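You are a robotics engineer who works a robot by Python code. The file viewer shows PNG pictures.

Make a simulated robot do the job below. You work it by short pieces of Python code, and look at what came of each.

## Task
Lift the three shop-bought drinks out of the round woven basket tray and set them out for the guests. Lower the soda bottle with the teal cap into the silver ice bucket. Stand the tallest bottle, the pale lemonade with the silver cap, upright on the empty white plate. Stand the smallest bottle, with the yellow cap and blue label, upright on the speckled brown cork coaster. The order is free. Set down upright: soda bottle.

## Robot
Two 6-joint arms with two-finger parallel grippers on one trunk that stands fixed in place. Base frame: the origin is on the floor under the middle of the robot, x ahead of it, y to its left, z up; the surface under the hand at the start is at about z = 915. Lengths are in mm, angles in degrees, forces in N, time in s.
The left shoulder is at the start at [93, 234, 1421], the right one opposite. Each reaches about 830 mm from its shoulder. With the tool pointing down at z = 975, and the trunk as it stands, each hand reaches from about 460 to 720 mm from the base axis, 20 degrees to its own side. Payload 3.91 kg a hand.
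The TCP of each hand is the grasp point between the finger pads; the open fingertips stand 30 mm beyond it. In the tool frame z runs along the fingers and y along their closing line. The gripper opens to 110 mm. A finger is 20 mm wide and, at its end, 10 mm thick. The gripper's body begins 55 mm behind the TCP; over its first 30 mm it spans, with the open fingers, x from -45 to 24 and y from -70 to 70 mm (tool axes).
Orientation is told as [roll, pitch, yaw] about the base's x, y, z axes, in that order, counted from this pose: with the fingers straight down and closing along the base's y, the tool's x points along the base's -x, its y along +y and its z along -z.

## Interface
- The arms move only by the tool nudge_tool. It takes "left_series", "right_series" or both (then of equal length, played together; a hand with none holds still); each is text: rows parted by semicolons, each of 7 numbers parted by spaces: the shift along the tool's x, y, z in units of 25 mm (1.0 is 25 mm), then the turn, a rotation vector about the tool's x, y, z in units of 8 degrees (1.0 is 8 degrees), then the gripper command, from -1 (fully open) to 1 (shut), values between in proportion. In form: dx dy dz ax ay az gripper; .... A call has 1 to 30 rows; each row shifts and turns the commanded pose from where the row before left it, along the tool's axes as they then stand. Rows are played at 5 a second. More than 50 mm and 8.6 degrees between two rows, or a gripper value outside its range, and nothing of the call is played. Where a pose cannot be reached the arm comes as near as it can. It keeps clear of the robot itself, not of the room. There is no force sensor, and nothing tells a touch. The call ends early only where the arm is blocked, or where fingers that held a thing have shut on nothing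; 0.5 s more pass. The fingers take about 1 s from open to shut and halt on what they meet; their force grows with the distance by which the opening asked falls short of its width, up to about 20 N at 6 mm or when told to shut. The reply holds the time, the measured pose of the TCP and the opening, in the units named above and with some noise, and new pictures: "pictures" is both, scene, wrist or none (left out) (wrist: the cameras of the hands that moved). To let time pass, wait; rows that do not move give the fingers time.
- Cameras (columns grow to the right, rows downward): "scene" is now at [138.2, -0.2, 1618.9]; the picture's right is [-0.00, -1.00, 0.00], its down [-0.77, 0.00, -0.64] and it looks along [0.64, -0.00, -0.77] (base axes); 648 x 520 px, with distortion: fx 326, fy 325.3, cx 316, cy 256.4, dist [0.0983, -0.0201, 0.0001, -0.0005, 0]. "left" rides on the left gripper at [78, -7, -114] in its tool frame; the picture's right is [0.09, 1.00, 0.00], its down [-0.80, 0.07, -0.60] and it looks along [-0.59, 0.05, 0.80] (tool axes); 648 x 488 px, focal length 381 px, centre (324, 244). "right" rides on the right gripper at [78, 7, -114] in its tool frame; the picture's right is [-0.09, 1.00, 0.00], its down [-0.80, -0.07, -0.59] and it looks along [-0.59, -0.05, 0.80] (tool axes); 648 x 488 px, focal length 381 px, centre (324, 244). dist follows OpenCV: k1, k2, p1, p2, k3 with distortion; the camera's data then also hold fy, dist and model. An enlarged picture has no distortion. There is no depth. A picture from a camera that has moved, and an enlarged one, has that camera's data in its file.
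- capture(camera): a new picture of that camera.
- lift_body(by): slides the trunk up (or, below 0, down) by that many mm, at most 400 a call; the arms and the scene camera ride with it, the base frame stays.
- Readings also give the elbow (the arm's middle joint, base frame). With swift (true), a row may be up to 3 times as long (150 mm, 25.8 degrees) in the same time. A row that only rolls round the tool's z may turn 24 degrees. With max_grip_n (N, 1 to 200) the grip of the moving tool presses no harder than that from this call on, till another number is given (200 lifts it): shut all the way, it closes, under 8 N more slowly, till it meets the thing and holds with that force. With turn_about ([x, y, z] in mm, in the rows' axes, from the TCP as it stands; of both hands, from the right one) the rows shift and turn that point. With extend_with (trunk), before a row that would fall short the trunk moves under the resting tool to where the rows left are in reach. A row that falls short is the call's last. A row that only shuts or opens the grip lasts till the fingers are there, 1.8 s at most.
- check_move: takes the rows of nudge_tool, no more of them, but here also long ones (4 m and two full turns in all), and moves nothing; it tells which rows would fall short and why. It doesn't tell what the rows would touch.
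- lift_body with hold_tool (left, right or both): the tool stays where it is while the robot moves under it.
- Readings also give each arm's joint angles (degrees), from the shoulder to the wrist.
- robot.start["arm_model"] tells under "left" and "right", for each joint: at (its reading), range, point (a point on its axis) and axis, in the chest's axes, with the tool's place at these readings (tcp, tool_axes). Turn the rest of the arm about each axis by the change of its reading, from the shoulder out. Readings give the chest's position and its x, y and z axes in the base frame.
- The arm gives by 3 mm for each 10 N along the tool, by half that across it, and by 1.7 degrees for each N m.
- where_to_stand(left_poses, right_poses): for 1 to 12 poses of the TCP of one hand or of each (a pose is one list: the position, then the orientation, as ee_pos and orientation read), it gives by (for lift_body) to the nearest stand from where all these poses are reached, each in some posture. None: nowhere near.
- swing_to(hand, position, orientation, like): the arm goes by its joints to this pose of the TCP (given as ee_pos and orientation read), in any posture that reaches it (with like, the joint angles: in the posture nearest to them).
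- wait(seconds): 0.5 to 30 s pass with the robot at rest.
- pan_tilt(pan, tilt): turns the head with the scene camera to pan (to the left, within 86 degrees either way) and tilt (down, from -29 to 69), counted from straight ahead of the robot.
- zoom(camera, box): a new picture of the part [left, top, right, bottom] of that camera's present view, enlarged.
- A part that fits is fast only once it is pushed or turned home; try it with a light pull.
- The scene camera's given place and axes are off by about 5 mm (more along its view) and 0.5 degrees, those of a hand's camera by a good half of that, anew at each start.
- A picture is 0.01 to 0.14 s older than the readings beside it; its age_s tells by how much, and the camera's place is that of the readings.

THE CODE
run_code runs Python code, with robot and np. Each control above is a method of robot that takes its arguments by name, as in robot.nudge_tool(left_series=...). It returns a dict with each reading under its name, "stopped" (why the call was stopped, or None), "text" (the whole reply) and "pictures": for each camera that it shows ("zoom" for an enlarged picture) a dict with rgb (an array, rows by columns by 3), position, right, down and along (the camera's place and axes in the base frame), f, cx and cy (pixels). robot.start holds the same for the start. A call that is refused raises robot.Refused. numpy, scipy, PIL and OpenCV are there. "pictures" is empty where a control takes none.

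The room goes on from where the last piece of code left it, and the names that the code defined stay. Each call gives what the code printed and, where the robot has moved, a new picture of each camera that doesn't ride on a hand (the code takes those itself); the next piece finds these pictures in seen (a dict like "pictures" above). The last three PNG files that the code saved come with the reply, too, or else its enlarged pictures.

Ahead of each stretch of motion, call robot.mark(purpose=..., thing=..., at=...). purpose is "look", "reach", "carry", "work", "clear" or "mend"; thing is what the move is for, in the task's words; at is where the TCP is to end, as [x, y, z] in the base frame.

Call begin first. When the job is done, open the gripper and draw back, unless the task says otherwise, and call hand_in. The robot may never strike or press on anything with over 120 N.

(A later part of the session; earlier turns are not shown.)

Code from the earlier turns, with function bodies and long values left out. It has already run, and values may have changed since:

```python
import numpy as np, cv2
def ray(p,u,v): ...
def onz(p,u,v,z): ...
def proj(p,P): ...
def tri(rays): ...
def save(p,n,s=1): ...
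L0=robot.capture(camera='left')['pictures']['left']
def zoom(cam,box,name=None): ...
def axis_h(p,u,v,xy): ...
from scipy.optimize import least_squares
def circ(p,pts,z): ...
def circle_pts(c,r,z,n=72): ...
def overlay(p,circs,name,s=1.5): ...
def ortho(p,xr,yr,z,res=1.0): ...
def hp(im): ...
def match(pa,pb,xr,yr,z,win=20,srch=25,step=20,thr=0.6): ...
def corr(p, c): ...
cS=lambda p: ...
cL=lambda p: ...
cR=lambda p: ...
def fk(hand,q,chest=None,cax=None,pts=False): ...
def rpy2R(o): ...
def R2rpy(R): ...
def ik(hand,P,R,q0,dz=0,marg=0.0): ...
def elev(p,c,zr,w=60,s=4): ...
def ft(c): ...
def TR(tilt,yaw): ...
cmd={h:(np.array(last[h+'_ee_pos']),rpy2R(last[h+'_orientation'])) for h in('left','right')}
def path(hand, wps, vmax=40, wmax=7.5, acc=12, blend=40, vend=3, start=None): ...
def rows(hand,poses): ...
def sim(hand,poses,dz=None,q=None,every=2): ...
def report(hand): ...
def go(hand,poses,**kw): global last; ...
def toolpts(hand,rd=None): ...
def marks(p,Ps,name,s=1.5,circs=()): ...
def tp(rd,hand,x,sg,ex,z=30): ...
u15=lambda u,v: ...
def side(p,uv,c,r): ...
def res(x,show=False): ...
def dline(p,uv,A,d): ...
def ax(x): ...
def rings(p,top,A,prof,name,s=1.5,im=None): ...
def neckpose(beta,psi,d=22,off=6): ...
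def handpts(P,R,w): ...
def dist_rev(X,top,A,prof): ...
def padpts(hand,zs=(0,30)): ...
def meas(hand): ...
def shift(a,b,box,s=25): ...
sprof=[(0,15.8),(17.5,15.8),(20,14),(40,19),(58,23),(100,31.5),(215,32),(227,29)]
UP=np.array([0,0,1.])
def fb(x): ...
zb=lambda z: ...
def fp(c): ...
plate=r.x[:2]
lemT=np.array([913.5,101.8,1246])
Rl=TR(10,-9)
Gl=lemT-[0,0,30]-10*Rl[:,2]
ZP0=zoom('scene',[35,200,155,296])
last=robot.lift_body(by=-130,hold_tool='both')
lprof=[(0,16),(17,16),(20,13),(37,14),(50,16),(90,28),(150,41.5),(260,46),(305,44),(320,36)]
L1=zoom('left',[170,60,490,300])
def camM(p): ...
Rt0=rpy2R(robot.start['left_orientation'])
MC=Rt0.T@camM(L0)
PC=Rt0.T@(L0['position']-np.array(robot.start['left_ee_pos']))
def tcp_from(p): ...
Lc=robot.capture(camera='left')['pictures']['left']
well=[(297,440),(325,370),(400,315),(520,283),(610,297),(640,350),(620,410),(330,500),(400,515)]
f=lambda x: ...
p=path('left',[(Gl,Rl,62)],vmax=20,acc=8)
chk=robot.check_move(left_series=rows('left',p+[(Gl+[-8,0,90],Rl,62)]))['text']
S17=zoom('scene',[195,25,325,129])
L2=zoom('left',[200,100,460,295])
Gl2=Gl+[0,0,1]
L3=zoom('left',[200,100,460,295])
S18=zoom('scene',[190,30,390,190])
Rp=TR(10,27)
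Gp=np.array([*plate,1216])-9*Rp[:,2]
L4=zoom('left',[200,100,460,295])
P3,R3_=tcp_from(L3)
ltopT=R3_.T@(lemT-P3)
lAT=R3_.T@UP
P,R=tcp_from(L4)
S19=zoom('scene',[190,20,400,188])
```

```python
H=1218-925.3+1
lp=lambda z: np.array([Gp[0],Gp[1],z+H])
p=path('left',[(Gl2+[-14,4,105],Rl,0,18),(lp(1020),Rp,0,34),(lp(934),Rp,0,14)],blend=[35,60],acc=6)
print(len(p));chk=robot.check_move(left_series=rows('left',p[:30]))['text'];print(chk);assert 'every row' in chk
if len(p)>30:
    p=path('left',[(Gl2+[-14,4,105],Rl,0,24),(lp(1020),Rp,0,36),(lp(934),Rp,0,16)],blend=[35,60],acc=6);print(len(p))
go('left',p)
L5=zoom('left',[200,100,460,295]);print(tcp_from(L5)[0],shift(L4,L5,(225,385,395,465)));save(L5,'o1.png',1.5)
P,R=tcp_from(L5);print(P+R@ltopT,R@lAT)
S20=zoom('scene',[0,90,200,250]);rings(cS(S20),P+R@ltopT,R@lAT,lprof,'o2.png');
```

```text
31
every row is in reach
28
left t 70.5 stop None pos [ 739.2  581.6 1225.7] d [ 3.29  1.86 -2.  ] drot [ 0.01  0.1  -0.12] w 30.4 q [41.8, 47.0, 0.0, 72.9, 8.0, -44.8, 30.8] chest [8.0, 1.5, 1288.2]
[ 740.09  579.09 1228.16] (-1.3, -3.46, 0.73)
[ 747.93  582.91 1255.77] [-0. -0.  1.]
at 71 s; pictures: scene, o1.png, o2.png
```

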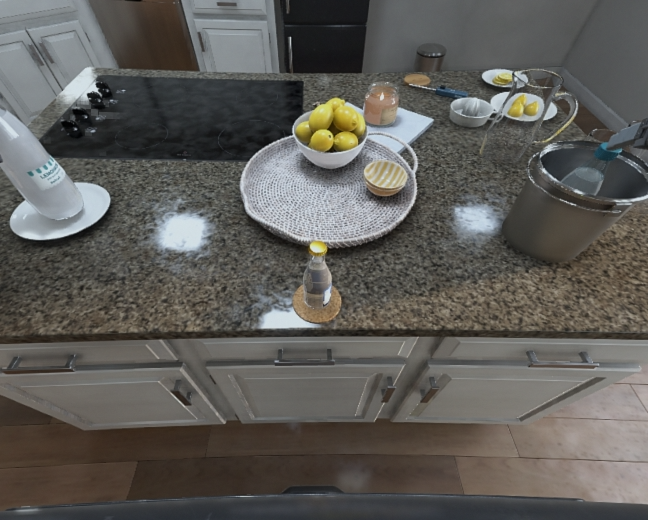

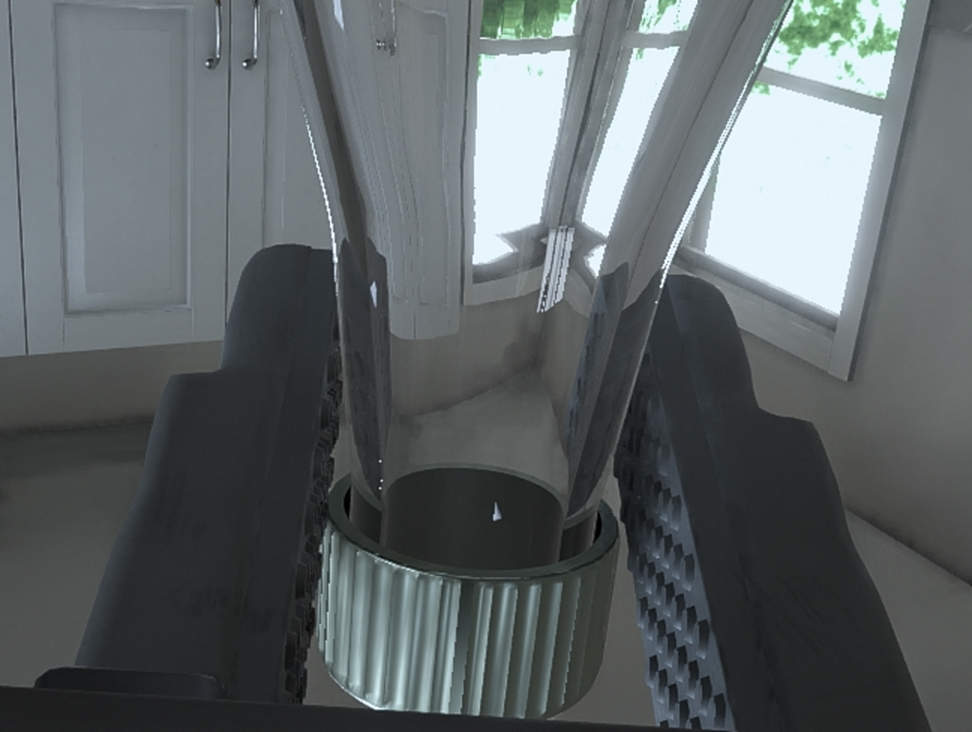

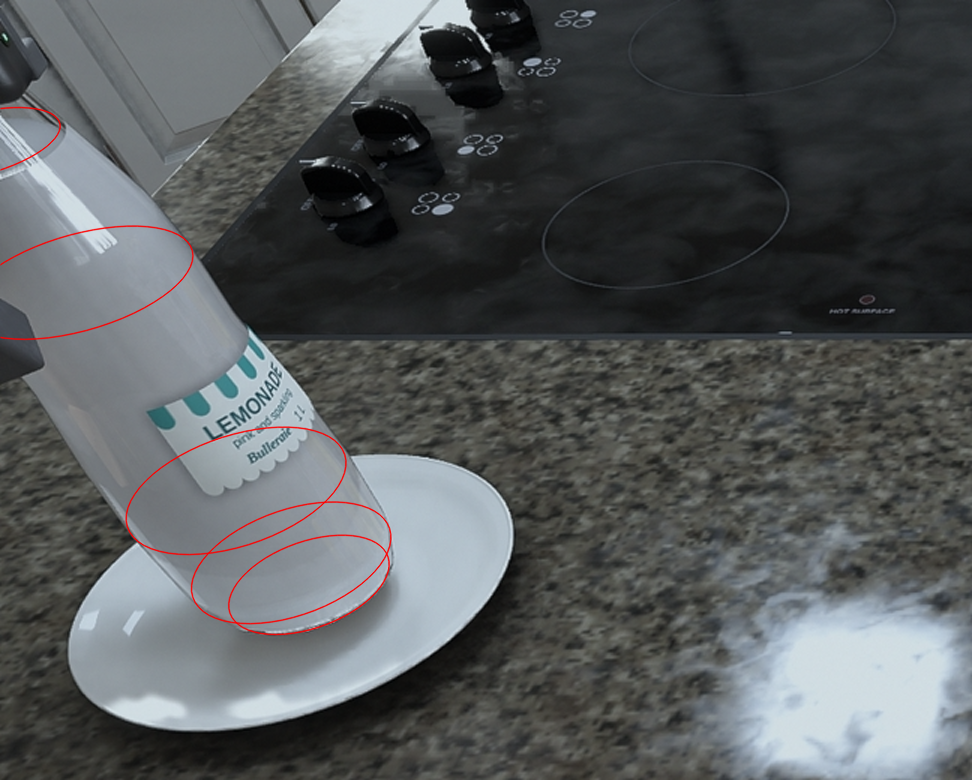

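```python
ref=L5;print(last['chest axes'][2])
for z in (927,924,921,918,915):
    T=lp(z)+[-2.5,0,0]
    pv=cmd['left'][0]
    go('left',[((pv+T)/2,Rp,0),(T,Rp,0)],pictures='none')
    cur=zoom('left',[200,100,460,295]);s1=shift(ref,cur,(225,385,395,465),20);P,R=tcp_from(cur)
    dz=P[2]-T[2];print(z,'base',round(P[2]-H,1),round(dz,1),s1,last['chest axes'][2])
    if dz>2.5 or abs(s1[1])>4 or last['stopped']: break
save(cur,'o1.png',1.5);print(P+R@ltopT,R@lAT)
S21=zoom('scene',[0,90,200,250]);rings(cS(S21),P+R@ltopT,R@lAT,lprof,'o2.png');
```

```text
[0.0067, 0.0018, 1.0]
left t 71.2 stop None pos [ 737.1  581.8 1217.8] d [ 3.69  2.06 -2.9 ] drot [ 0.3  0.2 -0. ] w 30.4 q [40.8, 46.8, 0.0, 73.3, 7.6, -44.3, 31.4] chest [8.0, 1.8, 1288.2]
927 base 924.8 -2.2 (0.11, 0.3, 0.99) [0.0067, 0.002, 1.0]
left t 71.9 stop None pos [ 738.2  581.5 1215.6] d [ 4.79  1.76 -2.1 ] drot [ 0.2   0.2  -0.02] w 30.4 q [40.6, 46.7, 0.0, 73.1, 7.5, -43.9, 31.5] chest [7.9, 1.8, 1288.2]
924 base 922.9 -1.1 (0.12, 0.32, 0.99) [0.0067, 0.002, 1.0]
left t 72.4 stop None pos [ 735.7  581.5 1215.7] d [2.29 1.76 1.  ] drot [ 0.29 -0.2   0.07] w 30.4 q [40.4, 46.6, 0.0, 73.0, 7.2, -43.5, 31.7] chest [6.7, 1.0, 1288.4]
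921 base 922.8 1.8 (0.08, 0.17, 1.0) [0.0059, 0.0015, 1.0]
left t 73.0 stop None pos [ 733.5  580.3 1214.7] d [0.09 0.56 3.  ] drot [ 0.2  -0.5   0.02] w 30.4 q [40.3, 46.5, 0.0, 72.8, 6.8, -42.9, 32.0] chest [5.3, -0.0, 1287.5]
918 base 923.0 5.0 (0.13, 0.28, 0.99) [0.0045, 0.0005, 1.0]
[ 742.69  581.56 1244.37] [-0.01 -0.01  1.  ]
at 73 s; pictures: scene, o1.png, o2.png
```

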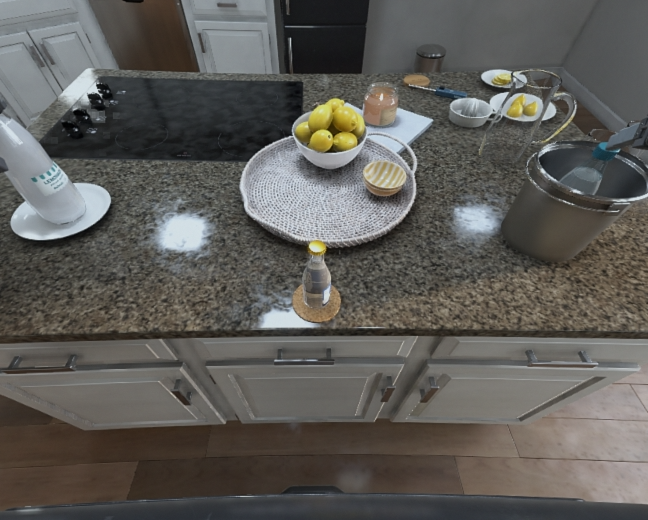

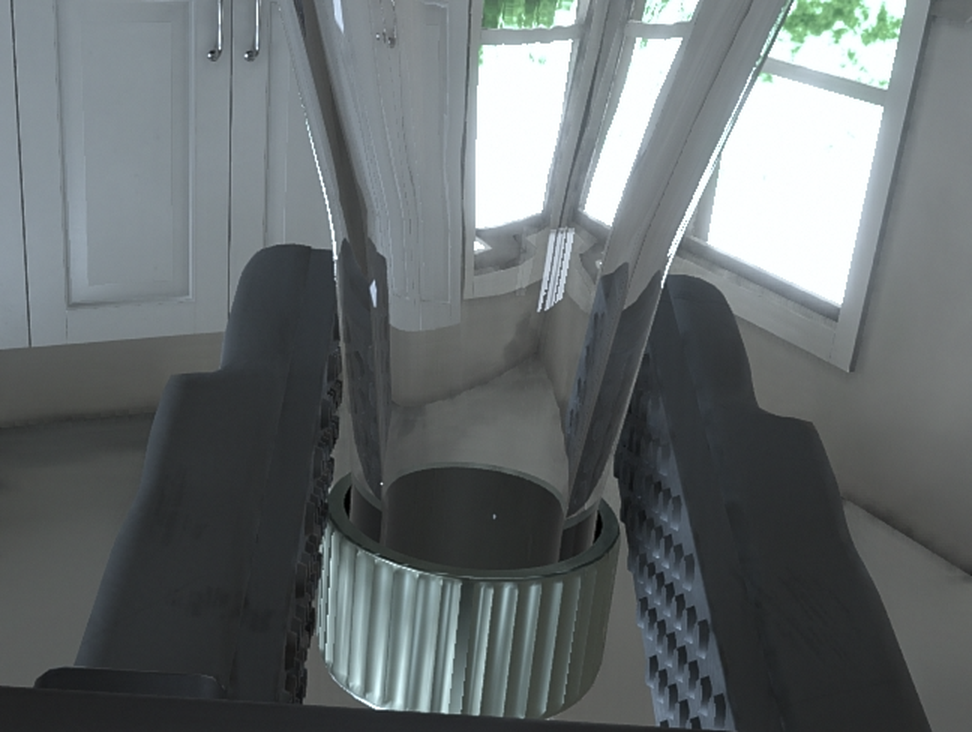

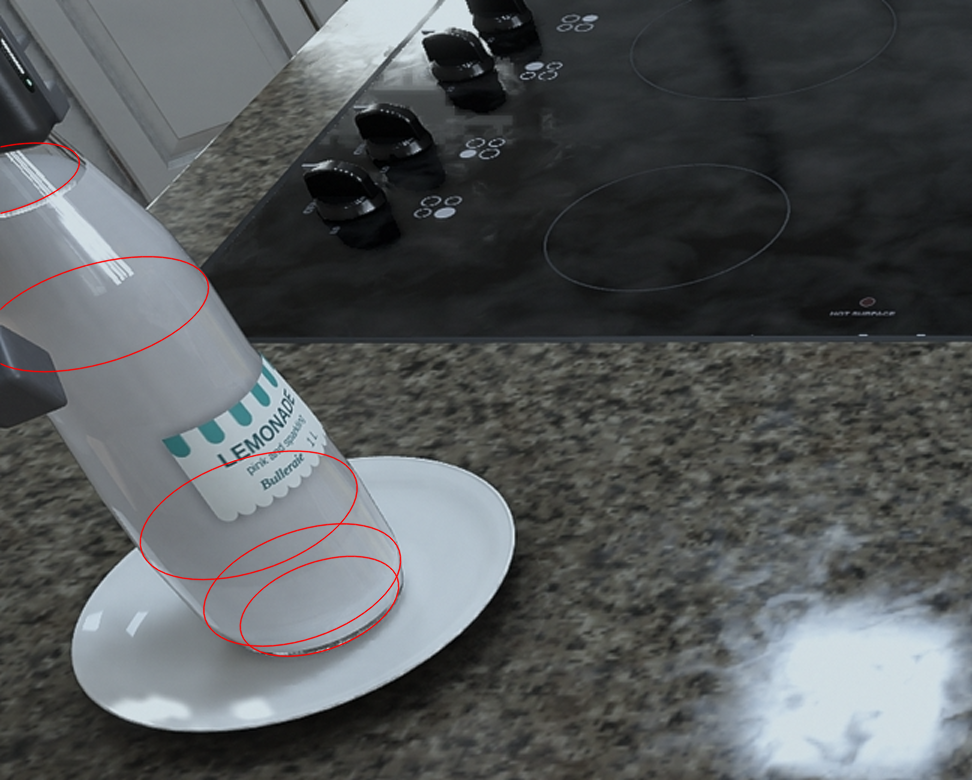

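```python
T=cmd['left'][0];E2=T-140*Rp[:,2]
robot.mark(purpose='clear',thing='lemonade bottle with the silver cap',at=[float(x) for x in E2])
go('left',[(T,Rp,80)],pictures='none')
assert last['left_width']>65
p=path('left',[(E2,Rp,80)],vmax=28,acc=7)
chk=robot.check_move(left_series=rows('left',p))['text'];assert 'every row' in chk,chk
go('left',p)
Lf=robot.capture(camera='left')['pictures']['left'];Rf=robot.capture(camera='right')['pictures']['right']
a=rings(cL(Lf),np.array([746,583,1244]),UP,lprof[:7],None,1);b=rings(cR(Rf),np.array([670.3,-534,1146]),UP,sprof,None,1)
save(np.hstack([a[::-1,::-1],b[::-1,::-1]]),'o1.png')
Sa=zoom('scene',[0,60,220,250]);Sb=zoom('scene',[440,55,648,275])
save(np.hstack([rings(cS(Sa),np.array([746,583,1244]),UP,lprof,None,1),Sb['rgb']]),'o2.png')
Sc=zoom('scene',[190,65,470,335]);save(Sc,'o3.png',1.5)
```

```text
left t 75.0 stop None pos [ 737.1  580.5 1208.1] d [ 3.69  0.76 -3.6 ] drot [ 0.2   0.2  -0.04] w 79.9 q [40.4, 46.2, 0.0, 71.5, 7.4, -42.3, 31.3] chest [4.8, 0.3, 1287.8]
left t 77.4 stop None pos [ 613.6  518.3 1232.6] d [ 3.04  1.15 -3.41] drot [ 0.2   0.3  -0.04] w 79.9 q [22.8, 57.3, 0.0, 108.7, 8.1, -63.8, 48.4] chest [5.1, -0.4, 1288.6]
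at 77 s; pictures: scene, o1.png, o2.png, o3.png
```

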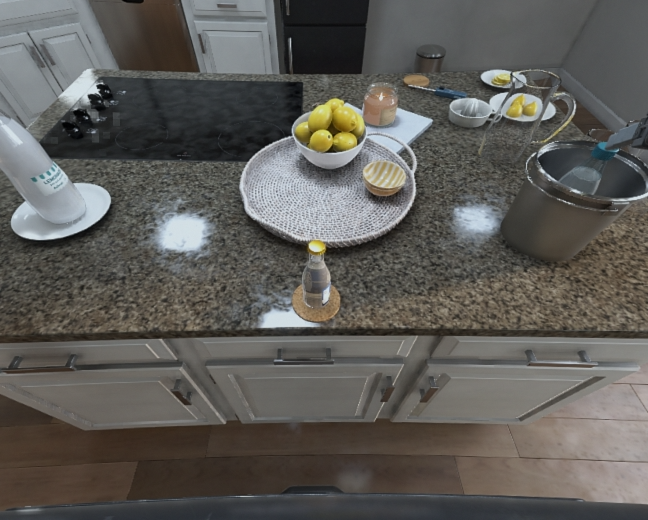

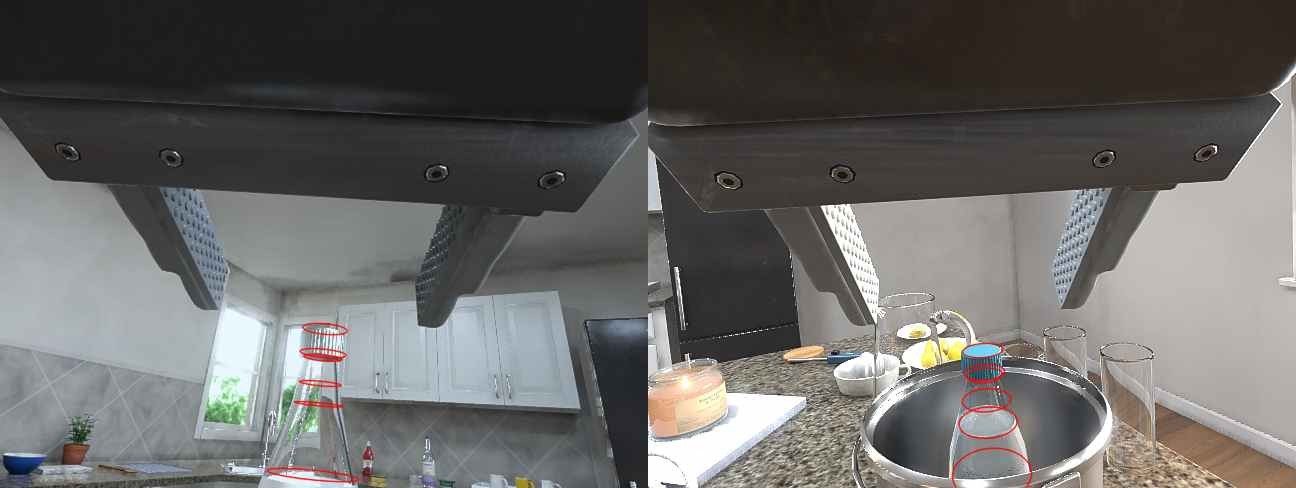

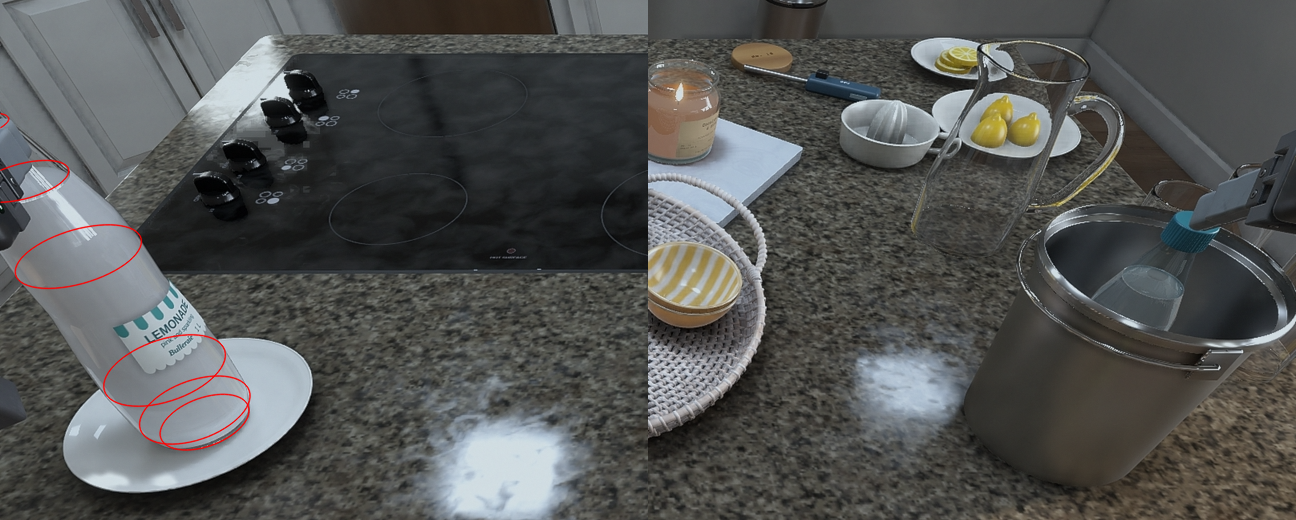

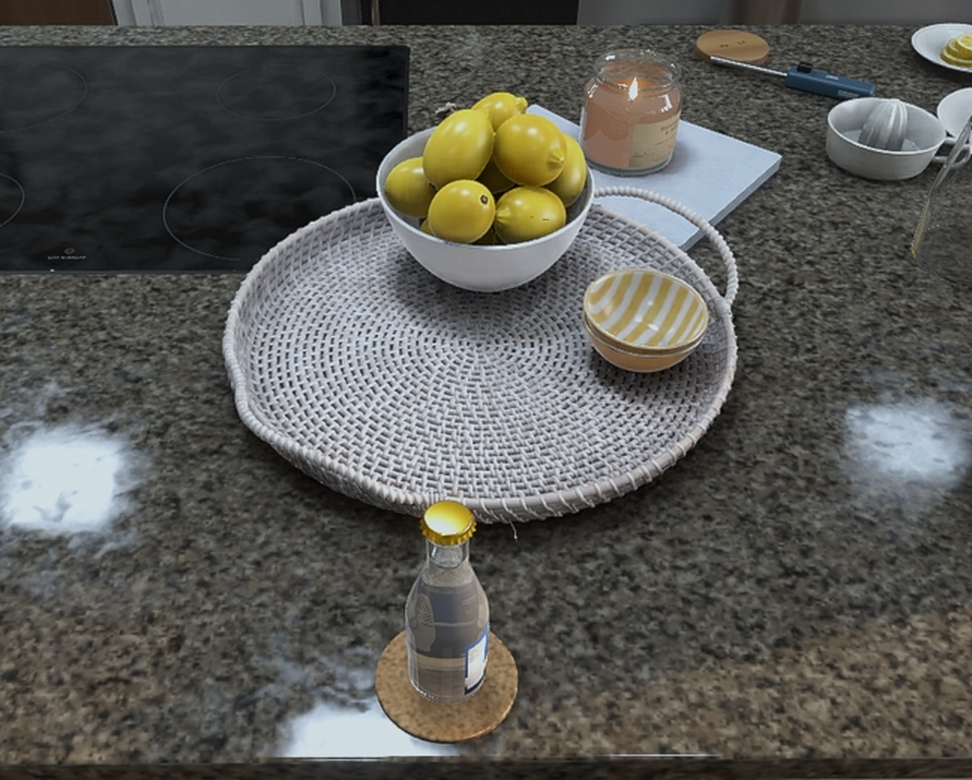

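Request:
hand_in()

```text
Handed in.
```

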